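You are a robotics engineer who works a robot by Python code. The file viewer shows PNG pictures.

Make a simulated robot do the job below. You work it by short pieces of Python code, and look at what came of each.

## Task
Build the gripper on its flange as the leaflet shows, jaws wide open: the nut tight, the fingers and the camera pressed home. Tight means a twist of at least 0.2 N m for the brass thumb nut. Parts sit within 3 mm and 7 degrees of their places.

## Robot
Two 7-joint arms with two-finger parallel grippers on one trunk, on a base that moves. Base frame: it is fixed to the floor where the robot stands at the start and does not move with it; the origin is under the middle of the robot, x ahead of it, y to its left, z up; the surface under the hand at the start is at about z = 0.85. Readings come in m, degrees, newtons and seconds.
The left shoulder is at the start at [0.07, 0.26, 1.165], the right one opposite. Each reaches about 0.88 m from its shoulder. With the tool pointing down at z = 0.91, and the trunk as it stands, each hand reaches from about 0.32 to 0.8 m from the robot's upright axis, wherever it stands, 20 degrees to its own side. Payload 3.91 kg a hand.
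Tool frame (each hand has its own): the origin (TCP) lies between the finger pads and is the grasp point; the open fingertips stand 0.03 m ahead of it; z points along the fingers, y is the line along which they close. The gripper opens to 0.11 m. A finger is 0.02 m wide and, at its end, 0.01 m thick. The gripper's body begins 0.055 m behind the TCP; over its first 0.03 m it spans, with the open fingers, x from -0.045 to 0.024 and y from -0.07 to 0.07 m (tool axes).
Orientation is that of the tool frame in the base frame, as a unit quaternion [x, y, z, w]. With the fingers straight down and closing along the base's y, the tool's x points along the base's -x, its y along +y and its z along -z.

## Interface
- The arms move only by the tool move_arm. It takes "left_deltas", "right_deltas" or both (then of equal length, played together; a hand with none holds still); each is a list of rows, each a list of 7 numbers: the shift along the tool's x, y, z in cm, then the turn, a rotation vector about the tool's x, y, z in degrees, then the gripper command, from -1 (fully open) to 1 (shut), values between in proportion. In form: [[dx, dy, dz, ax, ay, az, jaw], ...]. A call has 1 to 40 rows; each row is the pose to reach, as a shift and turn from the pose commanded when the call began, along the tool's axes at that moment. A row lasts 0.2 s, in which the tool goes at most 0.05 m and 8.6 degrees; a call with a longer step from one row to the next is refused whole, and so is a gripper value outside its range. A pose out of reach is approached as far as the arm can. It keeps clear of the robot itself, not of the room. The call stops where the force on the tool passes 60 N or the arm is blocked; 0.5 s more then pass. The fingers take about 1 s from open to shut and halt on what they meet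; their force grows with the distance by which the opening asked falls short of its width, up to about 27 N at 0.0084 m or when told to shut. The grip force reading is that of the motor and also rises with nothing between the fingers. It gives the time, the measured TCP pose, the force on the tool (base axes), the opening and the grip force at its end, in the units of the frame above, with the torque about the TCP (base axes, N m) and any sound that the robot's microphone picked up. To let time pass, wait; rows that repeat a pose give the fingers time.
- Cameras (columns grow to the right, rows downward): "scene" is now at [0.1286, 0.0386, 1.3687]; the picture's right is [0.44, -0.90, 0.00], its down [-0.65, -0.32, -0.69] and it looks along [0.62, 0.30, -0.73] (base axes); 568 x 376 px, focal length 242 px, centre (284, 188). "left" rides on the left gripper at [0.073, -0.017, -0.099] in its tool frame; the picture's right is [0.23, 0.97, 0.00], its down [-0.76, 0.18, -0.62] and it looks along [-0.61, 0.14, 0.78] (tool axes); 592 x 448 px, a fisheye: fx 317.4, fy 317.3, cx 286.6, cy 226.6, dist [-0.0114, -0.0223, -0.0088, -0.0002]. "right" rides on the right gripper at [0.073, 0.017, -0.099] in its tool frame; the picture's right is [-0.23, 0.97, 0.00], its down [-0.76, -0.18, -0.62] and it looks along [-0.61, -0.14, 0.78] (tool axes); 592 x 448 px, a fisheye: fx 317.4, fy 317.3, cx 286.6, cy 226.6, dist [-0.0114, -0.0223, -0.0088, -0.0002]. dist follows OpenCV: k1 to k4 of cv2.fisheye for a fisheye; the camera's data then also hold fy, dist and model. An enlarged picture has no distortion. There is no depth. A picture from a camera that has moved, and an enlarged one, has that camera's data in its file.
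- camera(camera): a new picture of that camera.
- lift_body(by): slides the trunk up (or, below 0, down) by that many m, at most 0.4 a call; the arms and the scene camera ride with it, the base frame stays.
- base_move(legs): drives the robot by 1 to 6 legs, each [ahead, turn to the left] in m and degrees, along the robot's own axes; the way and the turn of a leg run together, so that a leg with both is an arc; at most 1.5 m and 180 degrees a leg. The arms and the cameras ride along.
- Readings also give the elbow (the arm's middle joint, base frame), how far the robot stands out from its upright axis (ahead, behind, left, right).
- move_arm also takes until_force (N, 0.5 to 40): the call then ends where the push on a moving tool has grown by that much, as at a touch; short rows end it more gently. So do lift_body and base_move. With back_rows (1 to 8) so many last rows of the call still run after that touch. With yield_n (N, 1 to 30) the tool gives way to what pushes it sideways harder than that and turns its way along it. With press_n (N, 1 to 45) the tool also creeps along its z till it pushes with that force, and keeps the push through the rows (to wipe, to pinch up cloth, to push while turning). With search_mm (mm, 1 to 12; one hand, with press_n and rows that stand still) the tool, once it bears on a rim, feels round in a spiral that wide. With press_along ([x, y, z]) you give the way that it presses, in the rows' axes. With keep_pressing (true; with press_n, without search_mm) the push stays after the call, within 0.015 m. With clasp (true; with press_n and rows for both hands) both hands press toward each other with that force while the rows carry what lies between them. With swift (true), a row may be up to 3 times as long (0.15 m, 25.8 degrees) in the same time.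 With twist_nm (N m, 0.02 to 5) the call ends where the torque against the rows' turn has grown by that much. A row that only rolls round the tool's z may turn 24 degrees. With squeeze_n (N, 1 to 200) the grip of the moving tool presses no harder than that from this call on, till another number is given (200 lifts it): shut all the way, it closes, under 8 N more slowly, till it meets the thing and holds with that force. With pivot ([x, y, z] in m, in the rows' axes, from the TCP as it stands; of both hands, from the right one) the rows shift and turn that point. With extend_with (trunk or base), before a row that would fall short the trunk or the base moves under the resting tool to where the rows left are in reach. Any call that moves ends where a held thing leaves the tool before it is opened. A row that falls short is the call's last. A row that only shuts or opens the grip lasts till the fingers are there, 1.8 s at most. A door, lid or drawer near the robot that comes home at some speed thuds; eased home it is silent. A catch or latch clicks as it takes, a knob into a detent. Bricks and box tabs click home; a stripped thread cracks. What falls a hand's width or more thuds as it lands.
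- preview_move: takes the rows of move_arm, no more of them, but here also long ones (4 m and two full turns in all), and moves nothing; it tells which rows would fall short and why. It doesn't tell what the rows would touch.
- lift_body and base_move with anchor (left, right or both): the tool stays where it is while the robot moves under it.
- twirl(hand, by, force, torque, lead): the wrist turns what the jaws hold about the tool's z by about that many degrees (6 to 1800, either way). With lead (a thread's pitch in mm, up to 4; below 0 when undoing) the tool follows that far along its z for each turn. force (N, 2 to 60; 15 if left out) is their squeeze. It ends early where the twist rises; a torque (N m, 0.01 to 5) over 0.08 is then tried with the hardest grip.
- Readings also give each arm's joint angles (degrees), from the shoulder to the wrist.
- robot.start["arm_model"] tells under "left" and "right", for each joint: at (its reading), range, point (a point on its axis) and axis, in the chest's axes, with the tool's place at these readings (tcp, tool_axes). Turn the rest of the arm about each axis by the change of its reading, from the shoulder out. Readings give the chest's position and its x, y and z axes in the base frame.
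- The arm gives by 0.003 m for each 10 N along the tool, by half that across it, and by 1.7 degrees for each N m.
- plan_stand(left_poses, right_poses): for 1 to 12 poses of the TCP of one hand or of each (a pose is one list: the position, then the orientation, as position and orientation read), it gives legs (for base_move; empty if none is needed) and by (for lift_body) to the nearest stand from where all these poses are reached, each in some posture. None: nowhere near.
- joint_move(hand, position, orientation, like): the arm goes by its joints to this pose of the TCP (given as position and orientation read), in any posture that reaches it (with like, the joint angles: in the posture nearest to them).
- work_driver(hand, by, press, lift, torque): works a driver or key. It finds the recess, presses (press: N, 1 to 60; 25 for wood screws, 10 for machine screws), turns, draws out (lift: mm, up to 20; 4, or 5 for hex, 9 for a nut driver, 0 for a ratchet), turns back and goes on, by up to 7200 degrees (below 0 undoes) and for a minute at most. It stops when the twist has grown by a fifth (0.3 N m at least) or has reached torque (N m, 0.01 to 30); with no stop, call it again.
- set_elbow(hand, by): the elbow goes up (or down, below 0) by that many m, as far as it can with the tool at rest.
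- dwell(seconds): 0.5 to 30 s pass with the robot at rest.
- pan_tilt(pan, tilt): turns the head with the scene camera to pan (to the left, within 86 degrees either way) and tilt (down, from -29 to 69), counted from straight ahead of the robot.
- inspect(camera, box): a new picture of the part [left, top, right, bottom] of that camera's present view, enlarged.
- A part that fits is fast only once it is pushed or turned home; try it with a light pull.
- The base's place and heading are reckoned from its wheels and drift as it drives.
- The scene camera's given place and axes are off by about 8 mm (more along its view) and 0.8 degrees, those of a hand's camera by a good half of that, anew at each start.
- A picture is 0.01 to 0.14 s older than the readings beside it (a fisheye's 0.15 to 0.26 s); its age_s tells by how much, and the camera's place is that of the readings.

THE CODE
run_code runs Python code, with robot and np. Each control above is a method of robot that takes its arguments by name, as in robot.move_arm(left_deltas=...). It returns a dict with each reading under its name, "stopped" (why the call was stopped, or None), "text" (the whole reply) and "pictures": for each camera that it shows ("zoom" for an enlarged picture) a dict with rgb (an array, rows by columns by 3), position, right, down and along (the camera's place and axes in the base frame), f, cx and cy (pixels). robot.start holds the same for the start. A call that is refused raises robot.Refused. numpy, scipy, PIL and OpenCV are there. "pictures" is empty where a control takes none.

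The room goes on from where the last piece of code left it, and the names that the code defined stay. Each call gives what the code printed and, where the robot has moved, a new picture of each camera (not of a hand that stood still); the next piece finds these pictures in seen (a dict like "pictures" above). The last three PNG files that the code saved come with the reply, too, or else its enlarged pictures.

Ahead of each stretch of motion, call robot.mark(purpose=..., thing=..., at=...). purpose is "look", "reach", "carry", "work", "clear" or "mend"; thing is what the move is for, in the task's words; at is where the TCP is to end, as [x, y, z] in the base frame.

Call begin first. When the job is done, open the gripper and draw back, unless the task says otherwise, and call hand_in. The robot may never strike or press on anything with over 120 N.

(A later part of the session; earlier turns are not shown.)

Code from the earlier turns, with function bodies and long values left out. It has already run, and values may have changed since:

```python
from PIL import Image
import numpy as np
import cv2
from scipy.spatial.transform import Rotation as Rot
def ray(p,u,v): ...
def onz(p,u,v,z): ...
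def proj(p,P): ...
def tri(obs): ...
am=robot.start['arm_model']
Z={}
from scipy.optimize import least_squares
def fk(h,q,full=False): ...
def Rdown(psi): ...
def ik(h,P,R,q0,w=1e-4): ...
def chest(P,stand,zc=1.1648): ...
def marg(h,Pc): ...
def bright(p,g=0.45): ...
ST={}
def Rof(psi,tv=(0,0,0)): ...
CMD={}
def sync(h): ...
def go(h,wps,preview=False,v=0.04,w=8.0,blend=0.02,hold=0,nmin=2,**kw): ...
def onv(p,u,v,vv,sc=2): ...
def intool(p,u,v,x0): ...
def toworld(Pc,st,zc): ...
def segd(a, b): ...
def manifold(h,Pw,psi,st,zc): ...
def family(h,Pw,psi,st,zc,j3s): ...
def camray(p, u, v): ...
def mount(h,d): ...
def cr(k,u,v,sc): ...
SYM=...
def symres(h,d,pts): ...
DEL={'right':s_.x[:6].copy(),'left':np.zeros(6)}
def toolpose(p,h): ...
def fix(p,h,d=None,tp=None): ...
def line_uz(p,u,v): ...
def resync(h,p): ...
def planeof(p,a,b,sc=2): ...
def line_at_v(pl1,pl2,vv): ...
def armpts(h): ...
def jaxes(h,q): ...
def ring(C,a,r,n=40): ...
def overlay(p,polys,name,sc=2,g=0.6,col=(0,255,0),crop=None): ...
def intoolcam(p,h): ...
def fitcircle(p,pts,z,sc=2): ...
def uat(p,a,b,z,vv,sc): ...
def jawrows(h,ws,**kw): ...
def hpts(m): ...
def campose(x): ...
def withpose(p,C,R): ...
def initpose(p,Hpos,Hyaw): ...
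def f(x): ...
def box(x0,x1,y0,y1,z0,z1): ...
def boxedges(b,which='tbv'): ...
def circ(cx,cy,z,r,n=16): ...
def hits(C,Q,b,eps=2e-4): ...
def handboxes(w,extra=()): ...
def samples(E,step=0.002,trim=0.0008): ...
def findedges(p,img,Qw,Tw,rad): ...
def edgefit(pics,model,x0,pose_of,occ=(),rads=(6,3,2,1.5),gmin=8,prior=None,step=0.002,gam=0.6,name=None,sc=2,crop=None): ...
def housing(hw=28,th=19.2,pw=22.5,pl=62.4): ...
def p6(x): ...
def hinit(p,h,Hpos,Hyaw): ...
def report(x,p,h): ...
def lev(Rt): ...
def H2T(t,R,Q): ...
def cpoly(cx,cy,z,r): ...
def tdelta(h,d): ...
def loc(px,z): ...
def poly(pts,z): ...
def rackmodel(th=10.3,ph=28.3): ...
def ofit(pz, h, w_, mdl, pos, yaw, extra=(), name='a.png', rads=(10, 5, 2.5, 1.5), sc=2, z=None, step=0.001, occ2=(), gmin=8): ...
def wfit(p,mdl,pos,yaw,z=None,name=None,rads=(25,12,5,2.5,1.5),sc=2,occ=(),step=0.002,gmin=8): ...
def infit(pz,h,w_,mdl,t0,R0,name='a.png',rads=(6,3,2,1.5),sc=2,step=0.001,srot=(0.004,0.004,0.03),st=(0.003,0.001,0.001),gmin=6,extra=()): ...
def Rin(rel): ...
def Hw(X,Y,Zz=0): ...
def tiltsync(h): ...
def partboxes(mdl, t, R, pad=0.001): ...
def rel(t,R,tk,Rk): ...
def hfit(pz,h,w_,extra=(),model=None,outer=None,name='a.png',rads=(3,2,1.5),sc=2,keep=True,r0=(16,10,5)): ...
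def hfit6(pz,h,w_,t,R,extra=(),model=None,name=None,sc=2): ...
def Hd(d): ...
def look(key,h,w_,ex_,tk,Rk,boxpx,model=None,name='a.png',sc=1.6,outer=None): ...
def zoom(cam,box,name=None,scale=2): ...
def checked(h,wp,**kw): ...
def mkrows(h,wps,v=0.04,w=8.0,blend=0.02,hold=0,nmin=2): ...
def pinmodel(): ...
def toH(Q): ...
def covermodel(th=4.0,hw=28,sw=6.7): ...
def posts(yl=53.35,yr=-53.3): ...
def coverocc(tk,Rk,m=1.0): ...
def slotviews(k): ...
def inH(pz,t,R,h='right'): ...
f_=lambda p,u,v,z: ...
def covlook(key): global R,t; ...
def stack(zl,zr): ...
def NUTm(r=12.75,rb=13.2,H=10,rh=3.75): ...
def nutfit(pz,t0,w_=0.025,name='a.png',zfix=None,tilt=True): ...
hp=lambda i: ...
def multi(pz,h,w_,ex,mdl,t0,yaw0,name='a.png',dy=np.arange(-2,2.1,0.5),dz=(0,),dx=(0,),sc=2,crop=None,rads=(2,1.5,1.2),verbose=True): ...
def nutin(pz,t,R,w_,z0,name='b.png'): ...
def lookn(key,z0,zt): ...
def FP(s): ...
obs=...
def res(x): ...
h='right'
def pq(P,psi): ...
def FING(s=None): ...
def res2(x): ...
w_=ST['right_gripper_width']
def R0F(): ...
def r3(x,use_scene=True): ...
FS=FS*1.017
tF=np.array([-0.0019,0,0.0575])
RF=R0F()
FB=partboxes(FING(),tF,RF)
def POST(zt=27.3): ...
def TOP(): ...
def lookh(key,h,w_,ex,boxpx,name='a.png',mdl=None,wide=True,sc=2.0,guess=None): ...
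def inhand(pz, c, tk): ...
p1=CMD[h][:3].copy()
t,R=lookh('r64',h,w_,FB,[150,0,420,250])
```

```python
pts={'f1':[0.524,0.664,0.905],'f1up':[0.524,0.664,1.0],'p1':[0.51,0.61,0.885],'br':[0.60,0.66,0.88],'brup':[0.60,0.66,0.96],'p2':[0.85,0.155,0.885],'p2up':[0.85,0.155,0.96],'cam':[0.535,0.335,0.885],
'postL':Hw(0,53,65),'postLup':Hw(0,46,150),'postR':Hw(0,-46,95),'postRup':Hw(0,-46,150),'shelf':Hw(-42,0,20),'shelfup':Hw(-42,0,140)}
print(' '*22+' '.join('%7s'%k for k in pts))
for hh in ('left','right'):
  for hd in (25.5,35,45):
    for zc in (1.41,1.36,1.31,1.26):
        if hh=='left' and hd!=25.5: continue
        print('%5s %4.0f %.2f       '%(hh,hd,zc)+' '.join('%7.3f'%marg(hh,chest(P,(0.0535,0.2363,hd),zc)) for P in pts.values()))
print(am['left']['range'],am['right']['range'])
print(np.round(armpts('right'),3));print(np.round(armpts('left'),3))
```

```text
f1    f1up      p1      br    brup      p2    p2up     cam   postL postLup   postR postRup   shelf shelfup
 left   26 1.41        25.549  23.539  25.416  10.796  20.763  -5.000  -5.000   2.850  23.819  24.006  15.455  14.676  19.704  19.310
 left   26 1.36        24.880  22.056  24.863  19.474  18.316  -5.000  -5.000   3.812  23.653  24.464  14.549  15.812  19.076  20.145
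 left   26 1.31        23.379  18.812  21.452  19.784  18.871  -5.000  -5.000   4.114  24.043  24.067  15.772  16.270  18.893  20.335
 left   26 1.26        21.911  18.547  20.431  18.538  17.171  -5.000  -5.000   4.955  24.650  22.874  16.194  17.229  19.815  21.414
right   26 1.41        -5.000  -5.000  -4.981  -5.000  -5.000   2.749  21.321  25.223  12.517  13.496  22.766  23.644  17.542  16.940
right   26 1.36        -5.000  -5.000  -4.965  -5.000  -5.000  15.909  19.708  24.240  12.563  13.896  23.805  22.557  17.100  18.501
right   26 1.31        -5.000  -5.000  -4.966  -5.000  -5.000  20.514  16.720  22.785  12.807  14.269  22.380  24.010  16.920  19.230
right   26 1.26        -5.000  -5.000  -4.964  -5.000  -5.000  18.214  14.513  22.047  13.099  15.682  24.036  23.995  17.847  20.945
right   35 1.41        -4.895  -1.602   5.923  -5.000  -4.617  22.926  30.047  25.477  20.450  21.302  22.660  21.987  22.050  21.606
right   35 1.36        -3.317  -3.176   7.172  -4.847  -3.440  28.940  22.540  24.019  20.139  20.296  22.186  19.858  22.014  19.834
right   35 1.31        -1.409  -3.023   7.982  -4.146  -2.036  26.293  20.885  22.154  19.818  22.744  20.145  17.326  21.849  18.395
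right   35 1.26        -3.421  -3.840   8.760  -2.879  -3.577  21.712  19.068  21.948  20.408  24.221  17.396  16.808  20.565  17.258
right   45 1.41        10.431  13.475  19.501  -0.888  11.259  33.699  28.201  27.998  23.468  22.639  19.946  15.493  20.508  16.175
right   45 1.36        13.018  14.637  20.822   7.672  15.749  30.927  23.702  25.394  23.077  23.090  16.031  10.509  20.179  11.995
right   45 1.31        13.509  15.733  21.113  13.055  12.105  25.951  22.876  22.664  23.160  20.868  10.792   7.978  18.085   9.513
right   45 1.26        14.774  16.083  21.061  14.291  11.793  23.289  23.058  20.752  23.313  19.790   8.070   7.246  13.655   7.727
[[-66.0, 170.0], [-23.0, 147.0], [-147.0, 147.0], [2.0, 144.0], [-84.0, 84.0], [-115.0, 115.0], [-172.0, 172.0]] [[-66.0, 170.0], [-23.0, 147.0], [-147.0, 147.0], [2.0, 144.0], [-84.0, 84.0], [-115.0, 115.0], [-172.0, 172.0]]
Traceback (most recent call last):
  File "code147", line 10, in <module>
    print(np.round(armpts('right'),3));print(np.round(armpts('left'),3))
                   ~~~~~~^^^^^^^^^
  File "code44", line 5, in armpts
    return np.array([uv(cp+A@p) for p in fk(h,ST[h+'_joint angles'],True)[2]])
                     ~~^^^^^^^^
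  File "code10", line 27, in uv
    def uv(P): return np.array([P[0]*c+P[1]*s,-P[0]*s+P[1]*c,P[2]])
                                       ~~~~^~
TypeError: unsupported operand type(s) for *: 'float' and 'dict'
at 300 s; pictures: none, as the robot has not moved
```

```python
def uv(P,_c=np.cos(np.radians(24)),_s=np.sin(np.radians(24))): return np.array([P[0]*_c+P[1]*_s,-P[0]*_s+P[1]*_c,P[2]])
def xy(u,v,z,_c=np.cos(np.radians(24)),_s=np.sin(np.radians(24))): return np.array([u*_c-v*_s,u*_s+v*_c,z])
print(np.round(armpts('right'),3));print(np.round(armpts('left'),3))
pc,Rc=mount('right',DEL['right'])
FEAT={}
for n,r1,r2,hw in SYM['right']:
    A=np.zeros((3,3));b=np.zeros(3)
    for rr,sg in ((r1,-1),(r2,1)):
        M=np.diag([1,sg,1.]);d_=M@Rc@rr;o_=M@pc;N=np.eye(3)-np.outer(d_,d_);A+=N;b+=N@o_
    X=np.linalg.solve(A,b);FEAT[(n,hw)]=X-[0,hw or 0,0];print(n,hw,np.round(FEAT[(n,hw)]*1000,2))
pl=robot.camera(camera='left')['pictures']['left'];plt_=intoolcam(pl,'left')
im=np.array(Image.fromarray(bright(pl,0.6)).resize((1184,896),Image.LANCZOS))
for (n,hw),X in FEAT.items():
    for sg in (-1,1):
        u_=proj(plt_,(X+[0,0.055 if hw else 0,0])*[1,sg,1]);print(n,sg,np.round(u_,1));cv2.circle(im,(int(u_[0]*2),int(u_[1]*2)),3,(0,255,0),-1)
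Image.fromarray(im).save('a.png')
pr=robot.camera(camera='right')['pictures']['right'];prt=intoolcam(pr,'right')
im=np.array(Image.fromarray(bright(pr,0.5)).resize((1184,896),Image.LANCZOS))
for (n,hw),X in FEAT.items():
    for sg in (-1,1):
        u_=proj(prt,(X+[0,0.01805 if hw else 0,0])*[1,sg,1]);cv2.circle(im,(int(u_[0]*2),int(u_[1]*2)),3,(0,255,0),-1)
Image.fromarray(im).save('b.png')
```

```text
[[ 0.219  0.007  1.411]
 [ 0.221 -0.065  1.411]
 [ 0.334 -0.065  1.4  ]
 [ 0.596 -0.039  1.362]
 [ 0.574  0.166  1.25 ]
 [ 0.56   0.163  1.173]
 [ 0.56   0.164  1.118]]
[[0.209 0.382 1.411]
 [0.207 0.455 1.411]
 [0.208 0.531 1.495]
 [0.24  0.708 1.692]
 [0.469 0.671 1.66 ]
 [0.494 0.72  1.605]
 [0.494 0.72  1.55 ]]
scr_in None [ 22.75  25.88 -63.15]
scr_out None [ 23.47  46.5  -63.68]
rail None [ 22.89  55.61 -73.91]
tip 0.028 [10.03  0.8  29.86]
notch 0.028 [10.19  4.28 30.11]
tip 0.055 [ 9.29  0.91 30.26]
scr_in -1 [182.  301.4]
scr_in 1 [420.5 330.2]
scr_out -1 [ 86.7 278.9]
scr_out 1 [483.1 331.2]
rail -1 [ 33.9 307.5]
rail 1 [513.7 362. ]
tip -1 [171.8 140.1]
tip 1 [400.8 187.3]
notch -1 [165.  138.5]
notch 1 [406.7 188.3]
tip -1 [171.8 141.1]
tip 1 [400.2 188.2]
at 300 s; pictures: a.png, b.png
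```

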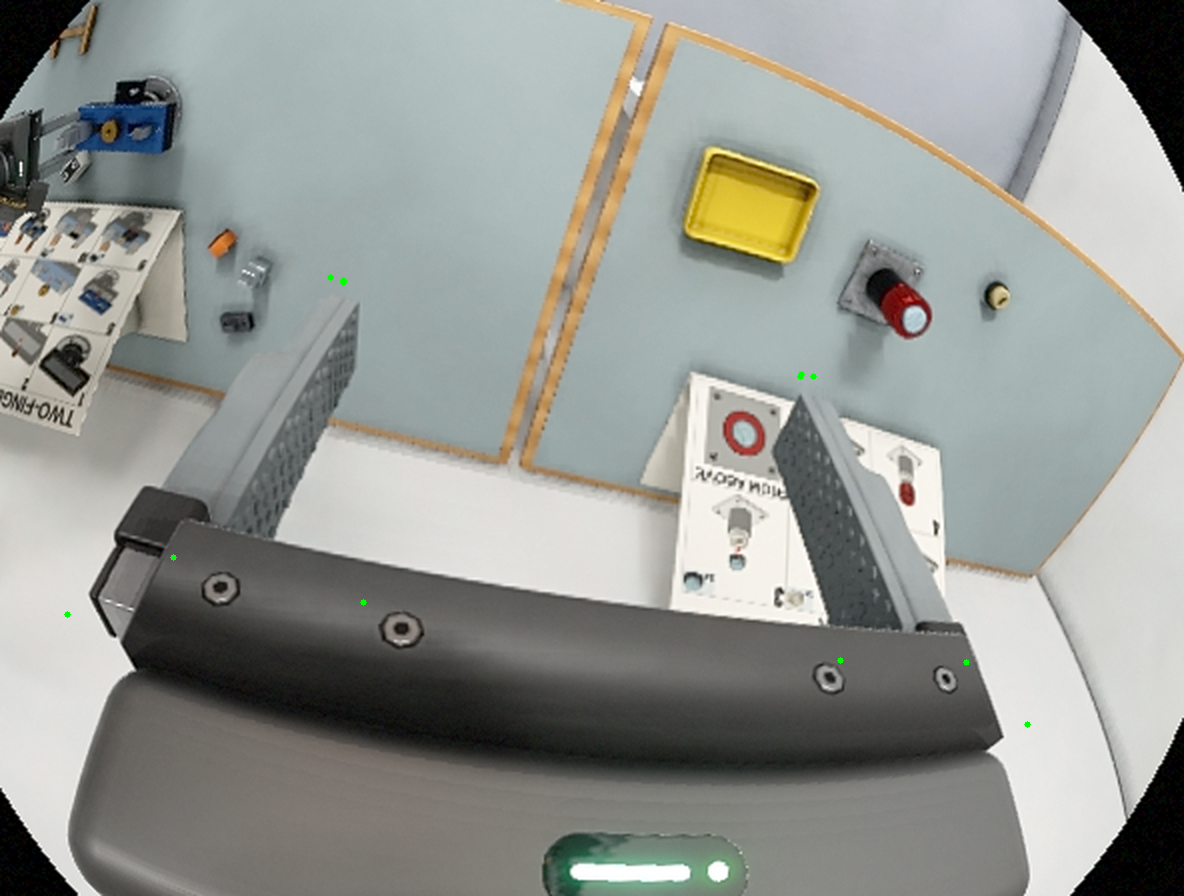

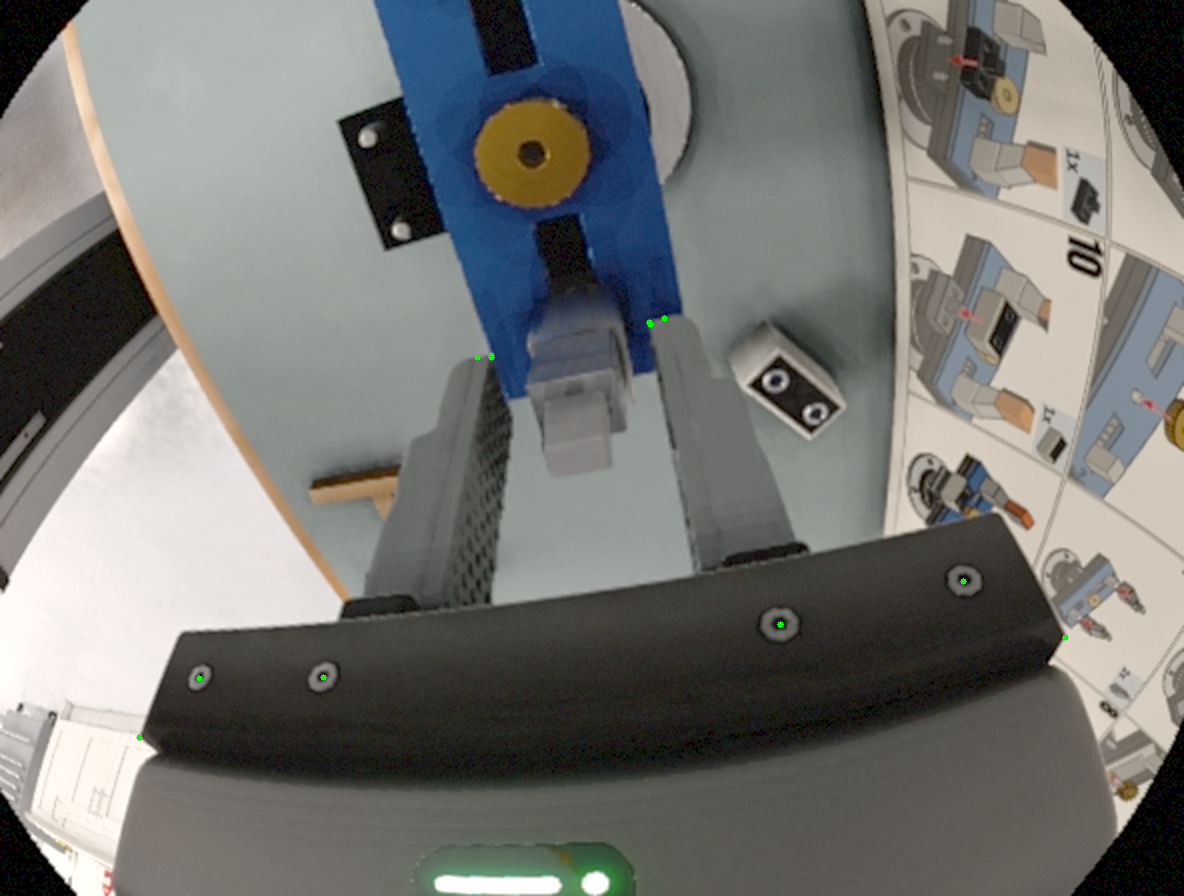

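```python
cen={('scr_out',-1):(110,294),('scr_in',-1):(201,314),('scr_in',1):(414,339),('scr_out',1):(473,339),('rail',1):(497,366),('tip',-1):(175,153),('tip',1):(403,201),('corner',-1):(96,264),('corner',1):(478,314)}
LZ={};tiles=[]
for k,(a,b) in cen.items():
    LZ[k]=zoom('left',[a-20,b-20,a+20,b+20]);im=np.array(Image.fromarray(bright(LZ[k],0.6)).resize((400,400),Image.LANCZOS));tiles.append(im)
Image.fromarray(np.concatenate([np.concatenate(tiles[i:i+3],1) for i in (0,3,6)],0)).save('a.png')
print(LZ[k]['rgb'].shape)
cenR={('scr_out',-1):(100,339),('scr_in',-1):(161,338),('scr_in',1):(390,312),('scr_out',1):(482,290),('rail',-1):(73,366),('tip',-1):(243,181),('tip',1):(328,163),('corner',-1):(94,319),('corner',1):(495,260)}
RZ={};tiles=[]
for k,(a,b) in cenR.items():
    RZ[k]=zoom('right',[a-20,b-20,a+20,b+20]);im=np.array(Image.fromarray(bright(RZ[k],0.5)).resize((400,400),Image.LANCZOS));tiles.append(im)
Image.fromarray(np.concatenate([np.concatenate(tiles[i:i+3],1) for i in (0,3,6)],0)).save('b.png')
```

```text
(592, 592, 3)
at 300 s; pictures: a.png, b.png
```

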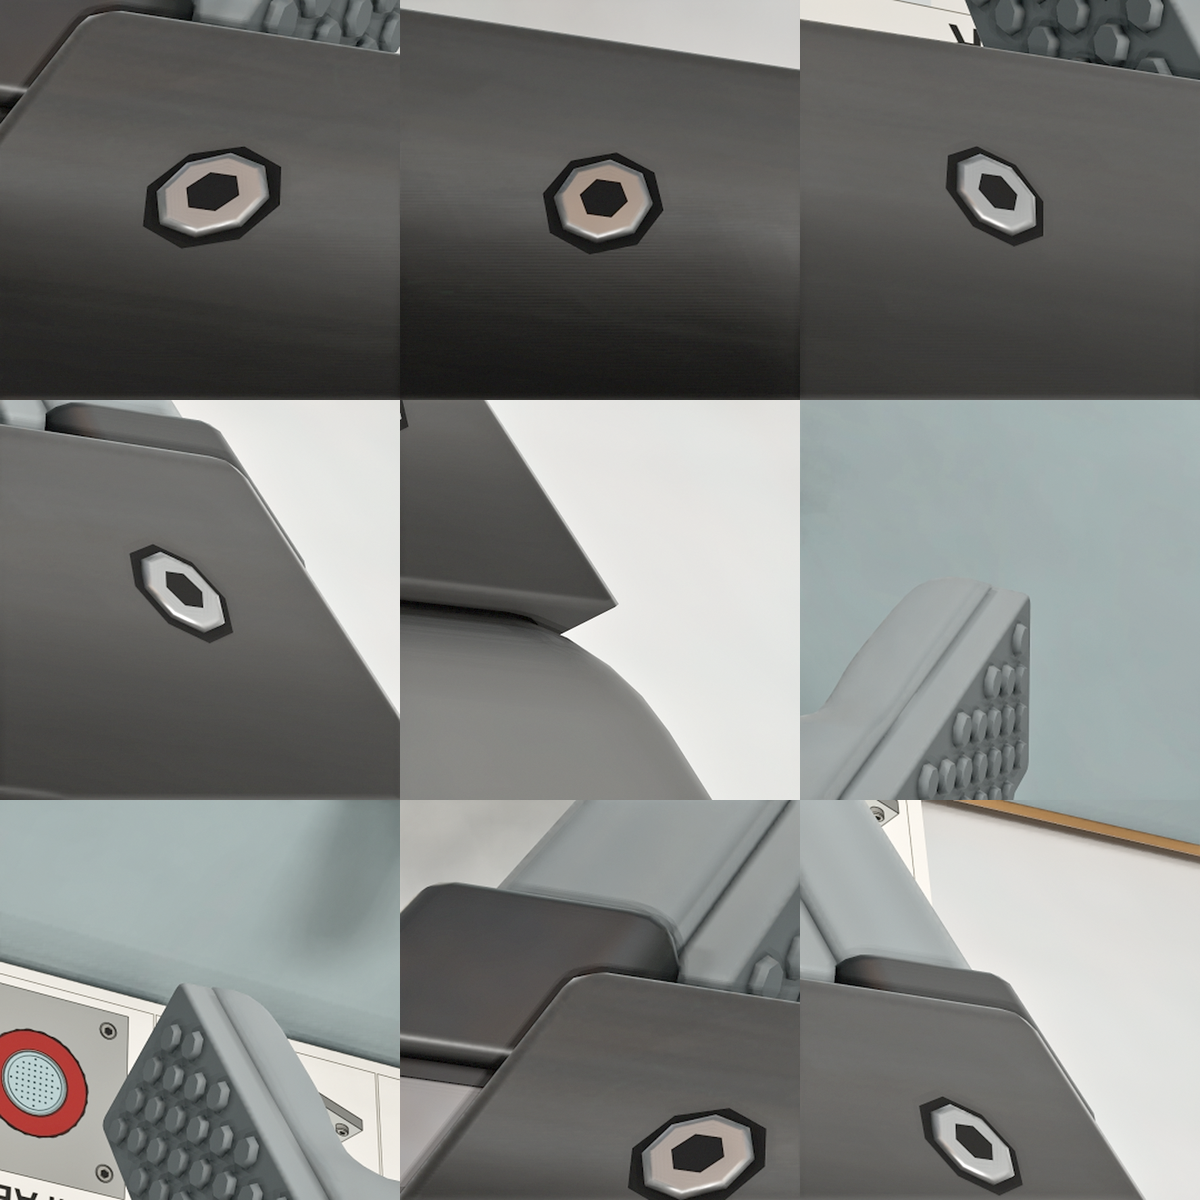

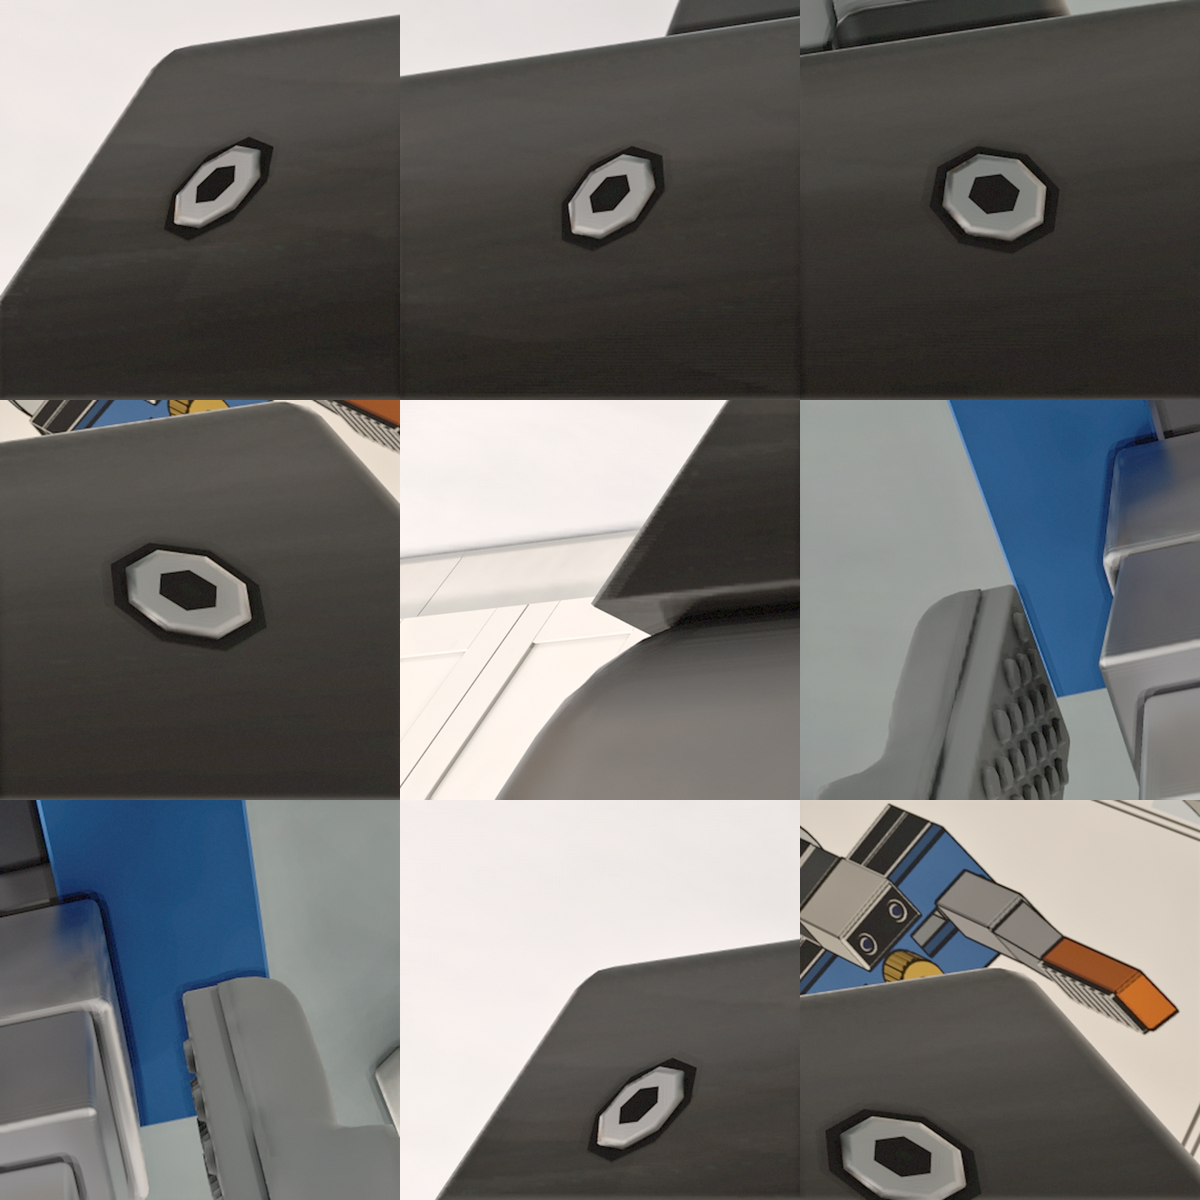

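```python
pickL={('scr_out',-1):[('scr_out',212.5,190)],('scr_in',-1):[('scr_in',204,198.5)],('scr_in',1):[('scr_in',198,192)],('scr_out',1):[('scr_out',184,189)],('rail',1):[('rail',218,205)],('tip',-1):[('tip',228,194),('notch',197,189)],('tip',1):[('tip',185,184),('notch',217,188)]}
pickR={('scr_out',-1):[('scr_out',215.5,184)],('scr_in',-1):[('scr_in',210,194)],('scr_in',1):[('scr_in',194,193.5)],('scr_out',1):[('scr_out',188,190)],('rail',-1):[('rail',192,205)],('tip',-1):[('tip',212,186),('notch',181,189)],('tip',1):[('tip',184,191),('notch',217,185)]}
def camray(p,u,v):
    d=ray(p,u,v);M=np.array([p['right'],p['down'],p['along']]).T;return np.linalg.solve(M,d)
OB=[]
for hh,pk,ZZ,hw in (('left',pickL,LZ,0.055),('right',pickR,RZ,0.01805)):
    for k,L in pk.items():
        for n,a,b in L: OB.append((hh,n,k[1],hw if n in('tip','notch') else 0,camray(ZZ[k],a*592/400,b*592/400)))
for n,r1,r2,hw in SYM['right']:
    OB+= [('right',n,-1,hw or 0,r1),('right',n,1,hw or 0,r2)]
fn_=['scr_in','scr_out','rail','tip','notch']
X0=np.concatenate([FEAT[(n,0.028 if n in('tip','notch') else None)] for n in fn_])
def calres(x):
    o=[]
    for hh,n,sg,hw,rr in OB:
        pc,Rc=mount(hh,x[:6] if hh=='left' else DEL['right']);X=(x[6+3*fn_.index(n):9+3*fn_.index(n)]+[0,hw,0])*[1,sg,1]
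        e=Rc.T@(X-pc);e/=np.linalg.norm(e);o+=list((e-rr/np.linalg.norm(rr))/0.001)
    return np.r_[o,x[:3]/0.01,x[3:6]/0.015]
sc_=least_squares(calres,np.r_[np.zeros(6),X0],x_scale=0.001)
print(np.round(sc_.x[:3]*1000,2),np.round(np.degrees(sc_.x[3:6]),2),'sd',np.round(np.sqrt(np.diag(np.linalg.inv(sc_.jac.T@sc_.jac)))[:6]*1000*0.5,2));print(np.round(sc_.x[6:].reshape(-1,3)*1000,2))
for o_,e in zip(OB,sc_.fun[:-6].reshape(-1,3)): print(o_[:4],np.round(np.linalg.norm(e),2),end='; ')
DEL['left']=sc_.x[:6].copy()
print()
# far check: finger1 by the left camera against the scene camera
pL=fix(Z['l53'],'left');d_=obs[2][1]
def rr_(x):
    F=FP(FS);R=Rot.from_euler('z',x[2],degrees=True).as_matrix();return np.concatenate([proj(pL,np.array([x[0]/1000,x[1]/1000,0.848])+R@F[k])*2-np.array(v) for k,v in d_.items()])
print(least_squares(rr_,[524,665,187]).x)
```

```text
[ 7.22 -3.38 -2.04] [ 0.22 -0.36 -0.14] sd [0.06 0.07 0.04 0.43 0.61 0.66]
[[ 22.96  25.81 -63.2 ]
 [ 23.35  46.7  -63.46]
 [ 23.04  55.5  -73.99]
 [  9.84   0.96  30.08]
 [ 10.49   4.05  29.41]]
('left', 'scr_out', -1, 0) 1.19; ('left', 'scr_in', -1, 0) 1.16; ('left', 'scr_in', 1, 0) 0.33; ('left', 'scr_out', 1, 0) 0.81; ('left', 'rail', 1, 0) 0.53; ('left', 'tip', -1, 0.055) 2.36; ('left', 'notch', -1, 0.055) 2.15; ('left', 'tip', 1, 0.055) 0.95; ('left', 'notch', 1, 0.055) 0.92; ('right', 'scr_out', -1, 0) 1.17; ('right', 'scr_in', -1, 0) 0.82; ('right', 'scr_in', 1, 0) 1.6; ('right', 'scr_out', 1, 0) 1.37; ('right', 'rail', -1, 0) 1.13; ('right', 'tip', -1, 0.01805) 0.95; ('right', 'notch', -1, 0.01805) 1.19; ('right', 'tip', 1, 0.01805) 2.2; ('right', 'notch', 1, 0.01805) 0.31; ('right', 'scr_in', -1, 0) 1.26; ('right', 'scr_in', 1, 0) 1.17; ('right', 'scr_out', -1, 0) 0.64; ('right', 'scr_out', 1, 0) 2.79;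 ('right', 'rail', -1, 0) 0.7; ('right', 'rail', 1, 0) 0.33; ('right', 'tip', -1, 0.028) 0.72; ('right', 'tip', 1, 0.028) 0.95; ('right', 'notch', -1, 0.028) 0.39; ('right', 'notch', 1, 0.028) 1.1; ('right', 'tip', -1, 0.055) 3.55; ('right', 'tip', 1, 0.055) 2.06; 
[527.2157 663.5056 186.062 ]
at 300 s; pictures: none, as the robot has not moved
```

```python
Z['s66p2']=zoom('scene',[356,131,386,155],'a.png',2)
Z['l66']=zoom('left',[92,103,132,143],'b.png',1.5)
# earlier pictures that show pad 2
P2=np.array([0.85,0.155,0.86]);L=[]
for k,p in Z.items():
    try:
        if (P2-p['position'])@p['along']<=0: continue
        u_=proj(p,P2);H_,W_=p['rgb'].shape[:2]
        if 5<u_[0]<W_-5 and 5<u_[1]<H_-5: L.append((k,np.round(u_),round(p['f']/np.linalg.norm(P2-p['position'])/1000,2),np.round(p['position'],2)))
    except Exception as e: pass
for l in L: print(l)
```

```text
('r1w', array([498., 183.]), np.float64(0.88), array([0.89, 0.01, 1.22]))
('r2w', array([504., 317.]), np.float64(0.51), array([0.9 , 0.01, 1.3 ]))
('r3w', array([256., 475.]), np.float64(0.68), array([0.74, 0.52, 1.27]))
('rf56', array([314., 331.]), np.float64(1.21), array([0.74, 0.52, 1.27]))
('rscr', array([283., 213.]), np.float64(0.44), array([0.74, 0.52, 1.27]))
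('rbox', array([167., 293.]), np.float64(1.5), array([0.74, 0.52, 1.27]))
('r4w', array([455., 488.]), np.float64(0.44), array([0.78, 0.51, 1.17]))
('l13h', array([192., 580.]), np.float64(0.28), array([0.1 , 0.81, 1.51]))
('s66p2', array([213., 228.]), np.float64(3.75), array([0.17, 0.28, 1.6 ]))
at 300 s; pictures: a.png, b.png
```

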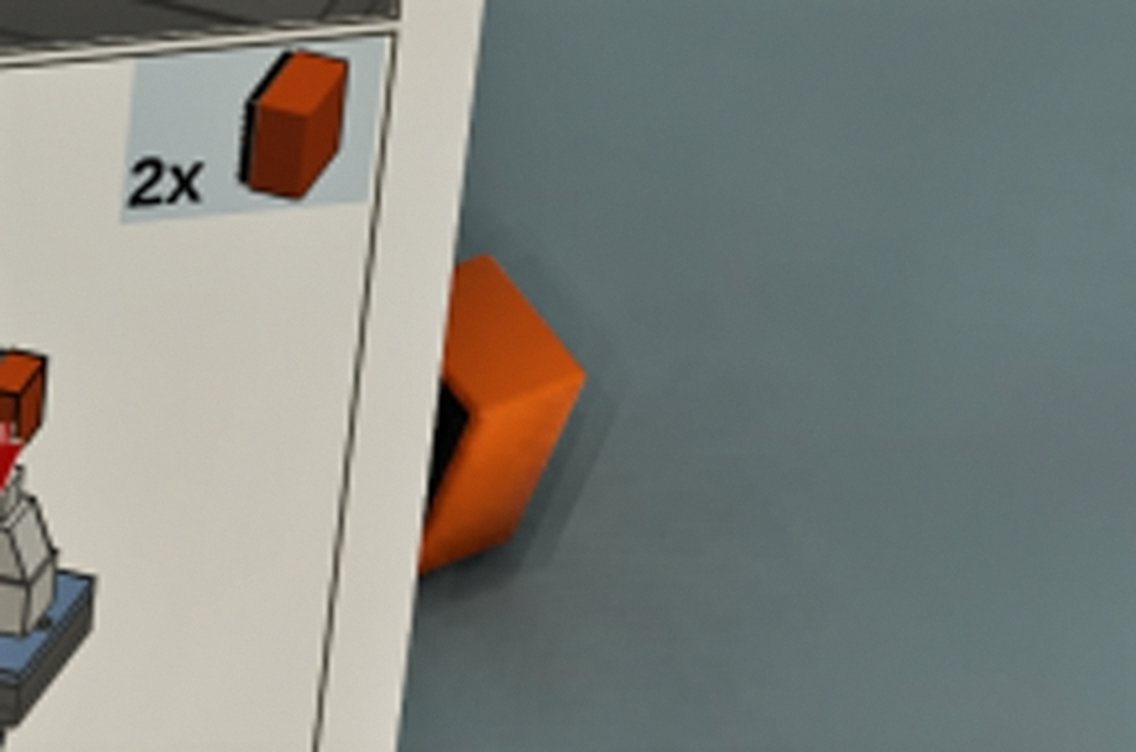

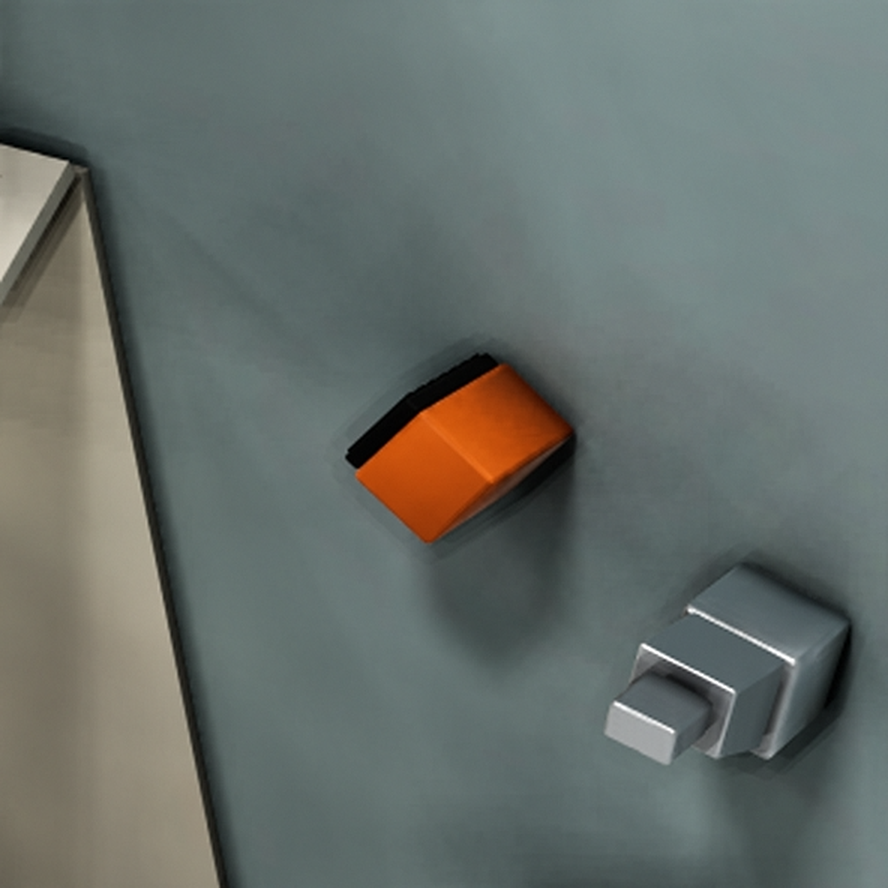

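```python
def PP(s):
    a,b,hh=s;return {L+nx+ny:np.array([sx*a,sy*b,z])/1000 for L,z in (('B',0),('T',hh)) for sx,nx in((-1,'m'),(1,'p')) for sy,ny in((-1,'m'),(1,'p'))}
obp=[(Z['s65p'],2,dict(Tmm=(405,432),Tmp=(518,318),Tpp=(608,380),Tpm=(497,490),Bmm=(465,562),Bpm=(548,612))),
(fix(Z['l66'],'left'),1.5,dict(Tpp=(355,472),Tpm=(424,411),Tmm=(493,483),Tmp=(429,545),Bpm=(504,361),Bmm=(576,431))),
(Z['s66p2'],2,dict(Tmm=(488,253),Tmp=(588,375),Tpp=(476,415),Bmp=(508,542)))]
def rp(x):
    F=PP(x[:3]);o=[]
    for i,(p,k_,d) in enumerate(obp):
        px,py,yaw=x[3+3*i:6+3*i];R=Rot.from_euler('z',yaw,degrees=True).as_matrix()
        for k,uv_ in d.items(): o+=list(proj(p,np.array([px/1000,py/1000,0.848])+R@F[k])*k_-np.array(uv_))
    return np.array(o)
sp=least_squares(rp,[8,11,30,510,610,-110,510,610,-110,850,155,135]);print(np.round(sp.x,1),np.std(sp.fun))
PS=sp.x[:3].copy()
print('pad1 uv',uv(np.r_[sp.x[3:5]/1000,0]),'pad2 uv',uv(np.r_[sp.x[9:11]/1000,0]),'f1',uv([0.5245,0.6636,0]))
# leaflet corners
Z['s66w']=zoom('scene',[222,82,382,202],'a.png',2)
Z['l66w']=zoom('left',[20,90,130,230],'b.png',1.5)
```

```text
[   7.8   10.5   31.8  516.1  605.3 -107.6  518.8  607.  -108.1  853.2
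  154.2  131.3] 1.9594482889592761
pad1 uv [0.7177 0.343  0.    ] pad2 uv [ 0.8422 -0.2062  0.    ] f1 [0.7491 0.3929 0.    ]
at 300 s; pictures: a.png, b.png
```

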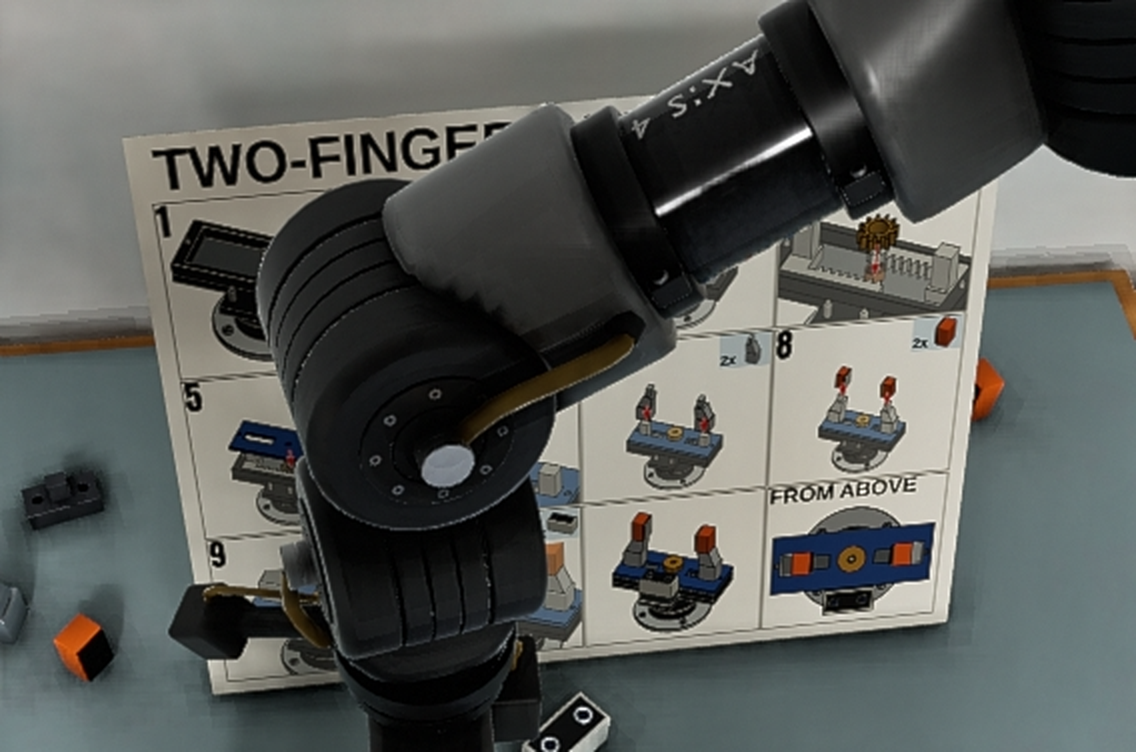

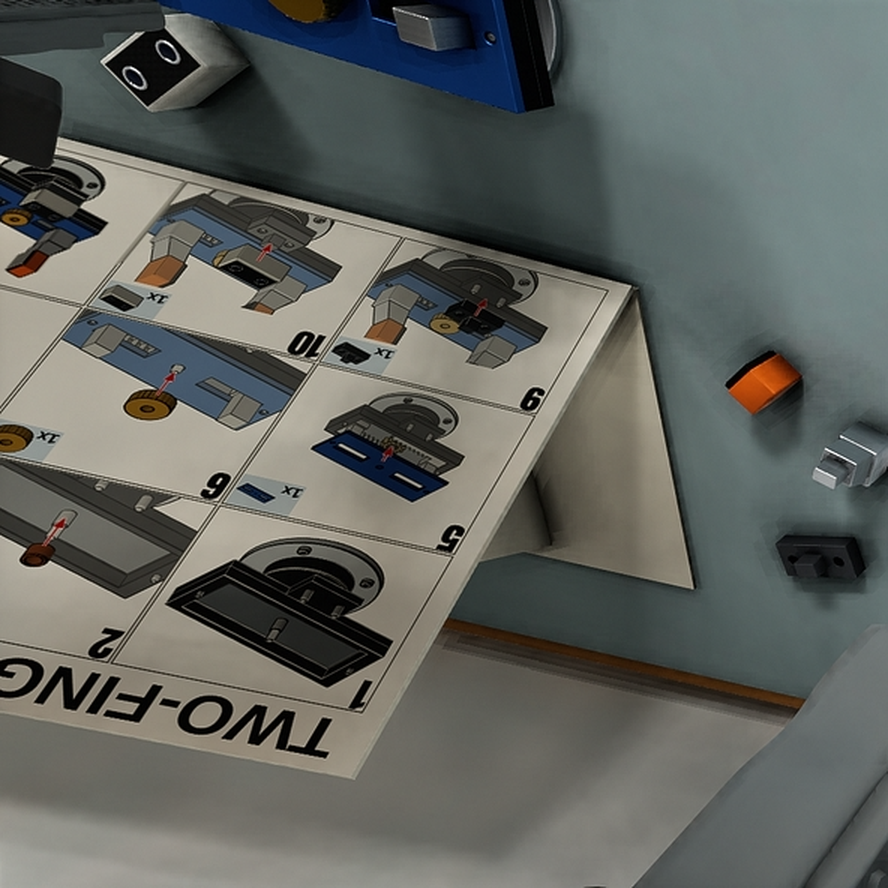

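```python
pS=Z['s66w'];pL=fix(Z['l66w'],'left')
for nm,a,b in (('foot L',(212,695),(632,286)),('top L',(122,137),(357,780))):
    X,e=tri([(pS,a[0]/2,a[1]/2),(pL,b[0]/1.5,b[1]/1.5)]);print(nm,np.round(uv(X),4),np.round(e,4))
print('foot R',np.round(uv(onz(pS,947/2,622/2,0.851)),4),'foot L',np.round(uv(onz(pS,212/2,695/2,0.851)),4),'rear plate L',np.round(uv(onz(pL,694/1.5,588/1.5,0.849)),4))
def BP(s):
    a,b,hh,c,d,h2,e=s;o={L+nx+ny:np.array([sx*a,sy*b,z])/1000 for L,z in (('B',0),('T',hh)) for sx,nx in((-1,'m'),(1,'p')) for sy,ny in((-1,'m'),(1,'p'))}
    o.update({'P'+nx+ny:np.array([sx*c,sy*d,h2])/1000 for sx,nx in((-1,'m'),(1,'p')) for sy,ny in((-1,'m'),(1,'p'))});o['Hp']=np.array([0,e,hh])/1000;o['Hm']=np.array([0,-e,hh])/1000;return o
# bracket frame: x away from the robot, y to the left
obb=[(Z['s53L'],2,dict(Tpp=(527,171),Tpm=(722,116),Tmm=(746,191),Tmp=(546,248),Bmp=(562,280),Bmm=(757,226),Hp=(572,198),Hm=(698,163),Ppp=(590,133),Ppm=(643,119),Pmm=(652,151),Pmp=(599,166))),
(fix(Z['l53'],'left'),2,dict(Tmm=(453,910),Tmp=(703,916),Tpp=(742,1029),Tpm=(496,1022),Bmm=(490,877),Bmp=(736,885),Bpp=(775,997),Hp=(677,972),Pmm=(518,981),Pmp=(586,983),Ppp=(603,1029),Ppm=(534,1027)))]
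def rb(x):
    F=BP(x[:7]);o=[]
    for i,(p,k_,d) in enumerate(obb):
        px,py,yaw=x[7+3*i:10+3*i];R=Rot.from_euler('z',yaw,degrees=True).as_matrix()
        for k,uv_ in d.items(): o+=list(proj(p,np.array([px/1000,py/1000,0.848])+R@F[k])*k_-np.array(uv_))
    return np.array(o)
sb=least_squares(rb,[10,22,12,5,6,24,14,600,660,35,600,660,35]);print(np.round(sb.x,1),np.std(sb.fun),uv(np.r_[sb.x[7:9]/1000,0]))
BS=sb.x[:7].copy()
```

```text
foot L [0.6872 0.2737 0.8531] [0.0014 0.0014]
top L [0.8384 0.2743 1.1127] [0.0013 0.0013]
foot R [ 0.6871 -0.148   0.851 ] foot L [0.6868 0.2742 0.851 ] rear plate L [0.8819 0.2707 0.849 ]
[ 10.9  22.   13.1   4.5   5.9  27.1  14.  611.6 664.4  37.4 615.1 664.4
  36.8] 0.7065401543044256 [0.8289 0.3582 0.    ]
at 300 s; pictures: none, as the robot has not moved
```

```python
P2=np.array([0.852,0.154,0.848]);yP2=131.3;psi2=yP2-360
def tiltv(psi,deg):  # lean the wrist toward the tool's +x by deg
    R=Rdown(psi);ax=np.cross([0,0,1.],R[:,0]);return ax*deg
tv2=tiltv(psi2,10);R2=Rof(psi2,tv2);print(R2[:,2],uv(R2[:,2]))
G2=P2+[0,0,0.018]-0.020*R2[:,2];H2=G2-0.045*R2[:,2];print(G2,H2,uv(H2))
h='right';p0=CMD[h][:3].copy()
wpR=[dict(p=p0+[0,0,0.06],v=0.025),dict(p=xy(0.60,-0.16,1.04),psi=-190,v=0.045),dict(p=xy(0.74,-0.27,1.0),psi=psi2,tilt=tv2,v=0.045),dict(p=H2+[0,0,0.02],v=0.04),dict(p=H2,v=0.012),dict(p=G2,v=0.02)]
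go(h,wpR,preview=True)
for zc in (1.41,1.33):
    for qq in [ik('right',chest(G2,(0.0535,0.2363,25.5),zc),Rot.from_euler('z',-25.5,degrees=True).as_matrix()@R2,[75,55,j3,60,-50,-10,20]) for j3 in (-130,-110,-90)]:
        pts_=fk('right',qq[0],True)[2];Rz=Rot.from_euler('z',25.5,degrees=True).as_matrix()
        print(zc,np.round(qq[0]),round(qq[1],4),[np.round(uv(Rz@p+[0.0535,0.2363,zc]),3).tolist() for p in pts_[3:]])
```

```text
[-0.1146  0.1305 -0.9848] [-0.0516  0.1658 -0.9848]
[0.8543 0.1514 0.8857] [0.8594 0.1455 0.93  ] [ 0.8443 -0.2166  0.93  ]
31 rows; right hand would fall short: row 26, 27, 28, 29, 30, 31 (row 26: joint 3 at its end (1 is at the shoulder); short by 0.033 m and 0.0 degrees; the last pose is in reach with the trunk moved by -0.15 m; with extend_with the robot looks for a place from which the rows are in reach)
1.41 [  67.   16. -147.   12.  -23.   51.   29.] 0.0391 [[0.551, -0.145, 1.239], [0.755, -0.196, 1.136], [0.802, -0.231, 1.085], [0.806, -0.223, 1.031]]
1.41 [  67.   16. -147.   12.  -23.   51.   29.] 0.0391 [[0.551, -0.145, 1.239], [0.755, -0.196, 1.136], [0.802, -0.231, 1.085], [0.806, -0.223, 1.031]]
1.41 [  67.   16. -147.   12.  -23.   51.   29.] 0.0391 [[0.551, -0.145, 1.239], [0.755, -0.196, 1.136], [0.802, -0.231, 1.085], [0.806, -0.223, 1.031]]
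1.33 [  75.   17. -147.   15.  -35.   56.   21.] 0.0193 [[0.572, -0.149, 1.211], [0.786, -0.194, 1.127], [0.826, -0.237, 1.077], [0.827, -0.228, 1.022]]
1.33 [  75.   17. -147.   15.  -35.   56.   21.] 0.0193 [[0.572, -0.149, 1.211], [0.786, -0.194, 1.127], [0.826, -0.237, 1.077], [0.827, -0.228, 1.022]]
1.33 [  75.   17. -147.   15.  -35.   56.   21.] 0.0193 [[0.572, -0.149, 1.211], [0.786, -0.194, 1.127], [0.826, -0.237, 1.077], [0.827, -0.228, 1.022]]
at 300 s; pictures: scene
```

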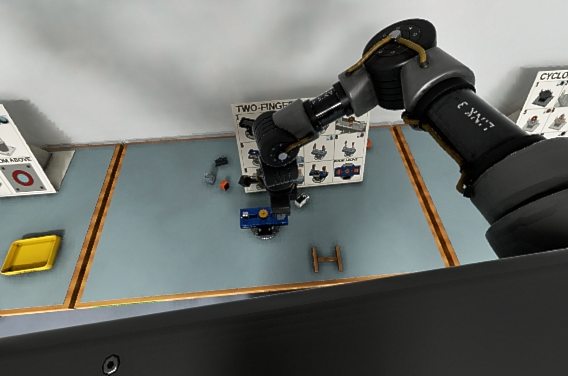

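```python
STAND=(0.0535,0.2363,25.5);RzS=Rot.from_euler('z',25.5,degrees=True).as_matrix()
_s1,_s2=np.meshgrid(np.linspace(0,1,60),np.linspace(0,1,85))
BOARD=np.array([xy(0.687+0.152*a,-0.148+0.422*b,0.851+0.263*a) for a,b in zip(_s1.ravel(),_s2.ravel())])
def hboxes(h,w):
    cy=(-5,40) if h=='right' else (-40,5);hw=w*500
    return {'fing':box(-12,12,-hw-17,hw+17,-55,30),'rail':box(-24,24,-max(57,hw+20),max(57,hw+20),-76,-53),'hous':box(-26,26,-54,54,-122,-75),'bulge':box(-46,-20,-22,22,-105,-55),'cam':box(20,98,*cy,-135,-83),'wrist':box(-40,40,-40,40,-155,-120)}
def dbox(Q,b): return np.linalg.norm(np.maximum(np.maximum(b[0]-Q,Q-b[1]),0),axis=1).min()
def dseg(Q,a,b):
    d=b-a;s=np.clip((Q-a)@d/(d@d),0,1);return np.linalg.norm(Q-a-s[:,None]*d,axis=1).min()
def clear(h,P,R,w,zc,q0,OBS=None):
    OBS=BOARD if OBS is None else OBS
    Q=(OBS-P)@R;o={k:dbox(Q,b) for k,b in hboxes(h,w).items()}
    q,e=ik(h,chest(P,STAND,zc),RzS.T@R,q0);J=np.array([RzS@p+[*STAND[:2],zc] for p in fk(h,q,True)[2]])
    o['j6']=np.linalg.norm(OBS-J[5],axis=1).min()-0.055;o['j5']=np.linalg.norm(OBS-J[4],axis=1).min()-0.055;o['fore']=dseg(OBS,J[3],J[4])-0.045
    return {k:int(round(v*1000)) for k,v in o.items()},np.round(q).astype(int).tolist(),round(e,4)
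for nm,psi,dg,zc in [('X',psi2,6,1.26),('X',psi2,10,1.26),('Y',psi2+90,-10,1.41),('Y',psi2+90,-15,1.41),('Y',psi2+90,-20,1.41),('Y',psi2+90,-25,1.41),('Y',psi2+90,-20,1.36)]:
    R_=Rof(psi,tiltv(psi,dg));G=P2+[0,0,0.018]-0.020*R_[:,2]
    print(nm,dg,zc,*clear('right',G,R_,0.034,zc,[75,50,-125,60,-50,-10,-psi-200]))
```

```text
X 6 1.26 {'fing': 87, 'rail': 67, 'hous': 62, 'bulge': 48, 'cam': 107, 'wrist': 46, 'j6': 25, 'j5': -13, 'fore': -3} [84, 16, -147, 20, -49, 55, 12] 0.0059
X 10 1.26 {'fing': 92, 'rail': 74, 'hous': 71, 'bulge': 55, 'cam': 118, 'wrist': 58, 'j6': 38, 'j5': -1, 'fore': 9} [83, 18, -147, 20, -46, 58, 14] 0.0098
Y -10 1.41 {'fing': 69, 'rail': 36, 'hous': 21, 'bulge': 55, 'cam': 68, 'wrist': 28, 'j6': 14, 'j5': 33, 'fore': 43} [65, 15, -147, 11, -22, 42, -62] 0.005
Y -15 1.41 {'fing': 66, 'rail': 33, 'hous': 21, 'bulge': 56, 'cam': 66, 'wrist': 28, 'j6': 22, 'j5': 42, 'fore': 52} [67, 19, -133, 20, -27, 30, -73] 0.0
Y -20 1.41 {'fing': 65, 'rail': 32, 'hous': 21, 'bulge': 57, 'cam': 66, 'wrist': 27, 'j6': 31, 'j5': 62, 'fore': 72} [69, 26, -124, 33, -26, 18, -77] 0.0
Y -25 1.41 {'fing': 63, 'rail': 30, 'hous': 21, 'bulge': 59, 'cam': 65, 'wrist': 30, 'j6': 40, 'j5': 81, 'fore': 91} [68, 31, -120, 41, -22, 12, -78] 0.0
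Y -20 1.36 {'fing': 65, 'rail': 32, 'hous': 21, 'bulge': 57, 'cam': 66, 'wrist': 27, 'j6': 31, 'j5': 65, 'fore': 75} [76, 33, -121, 47, -32, 12, -78] 0.0
at 300 s; pictures: none, as the robot has not moved
```

```python
psi2=yP2-270;tv2=tiltv(psi2,-22);R2=Rof(psi2,tv2)
G2=P2+[0,0,0.018]-0.019*R2[:,2];H2=G2-0.042*R2[:,2];print(psi2,G2,uv(H2))
h='right';p0=CMD[h][:3].copy()
wpR=[dict(p=p0+[0,0,0.06],v=0.025),dict(p=xy(0.62,-0.16,1.04),psi=-125,v=0.045),dict(p=xy(0.74,-0.235,0.99),psi=psi2,tilt=tv2,v=0.045),dict(p=H2-0.02*R2[:,2],v=0.035),dict(p=H2,v=0.012)]
def pathclear(h,wp,w,zc,OBS=None,every=2):
    Y=go(h,wp,preview=True);q=np.array(ST[h+'_joint angles'])
    for y in Y[::every]:
        o,q,e=clear(h,y[:3],Rof(y[3],y[4:7]),w,zc,q,OBS);k=min(o,key=o.get);print(np.round(uv(y[:3]),3),round(y[3]),k,o[k],q,e)
pathclear(h,wpR+[dict(p=G2,v=0.02)],0.036,1.41)
```

```text
-138.7 [0.8467 0.1493 0.8836] [ 0.8192 -0.2126  0.9226]
21 rows; every row is in reach
[0.559 0.162 0.996] -68 fing 138 [86, 2, -118, 103, -63, -10, -77] 0.0
[0.561 0.154 1.039] -70 fing 158 [91, 4, -114, 108, -67, -7, -73] 0.0
[0.575 0.076 1.042] -83 fing 145 [91, 17, -115, 114, -67, -9, -66] 0.0
[ 0.591 -0.009  1.041] -98 fing 132 [91, 30, -116, 115, -66, -9, -63] 0.0
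[ 0.608 -0.095  1.041] -114 cam 119 [92, 42, -117, 112, -65, -8, -63] 0.0
[ 0.638 -0.17   1.032] -127 cam 92 [91, 51, -117, 104, -62, -7, -66] 0.0
[ 0.706 -0.214  1.004] -135 fing 49 [87, 54, -118, 91, -45, -8, -74] 0.0
[ 0.768 -0.227  0.971] -139 rail 39 [80, 49, -116, 75, -34, -3, -78] 0.0
[ 0.813 -0.215  0.937] -139 rail 15 [75, 39, -115, 57, -32, 4, -80] 0.0
[ 0.824 -0.211  0.91 ] -139 hous 17 [71, 34, -116, 48, -30, 8, -81] 0.0
[ 0.834 -0.208  0.884] -139 hous 21 [67, 28, -117, 35, -27, 15, -82] 0.0
at 300 s; pictures: scene
```

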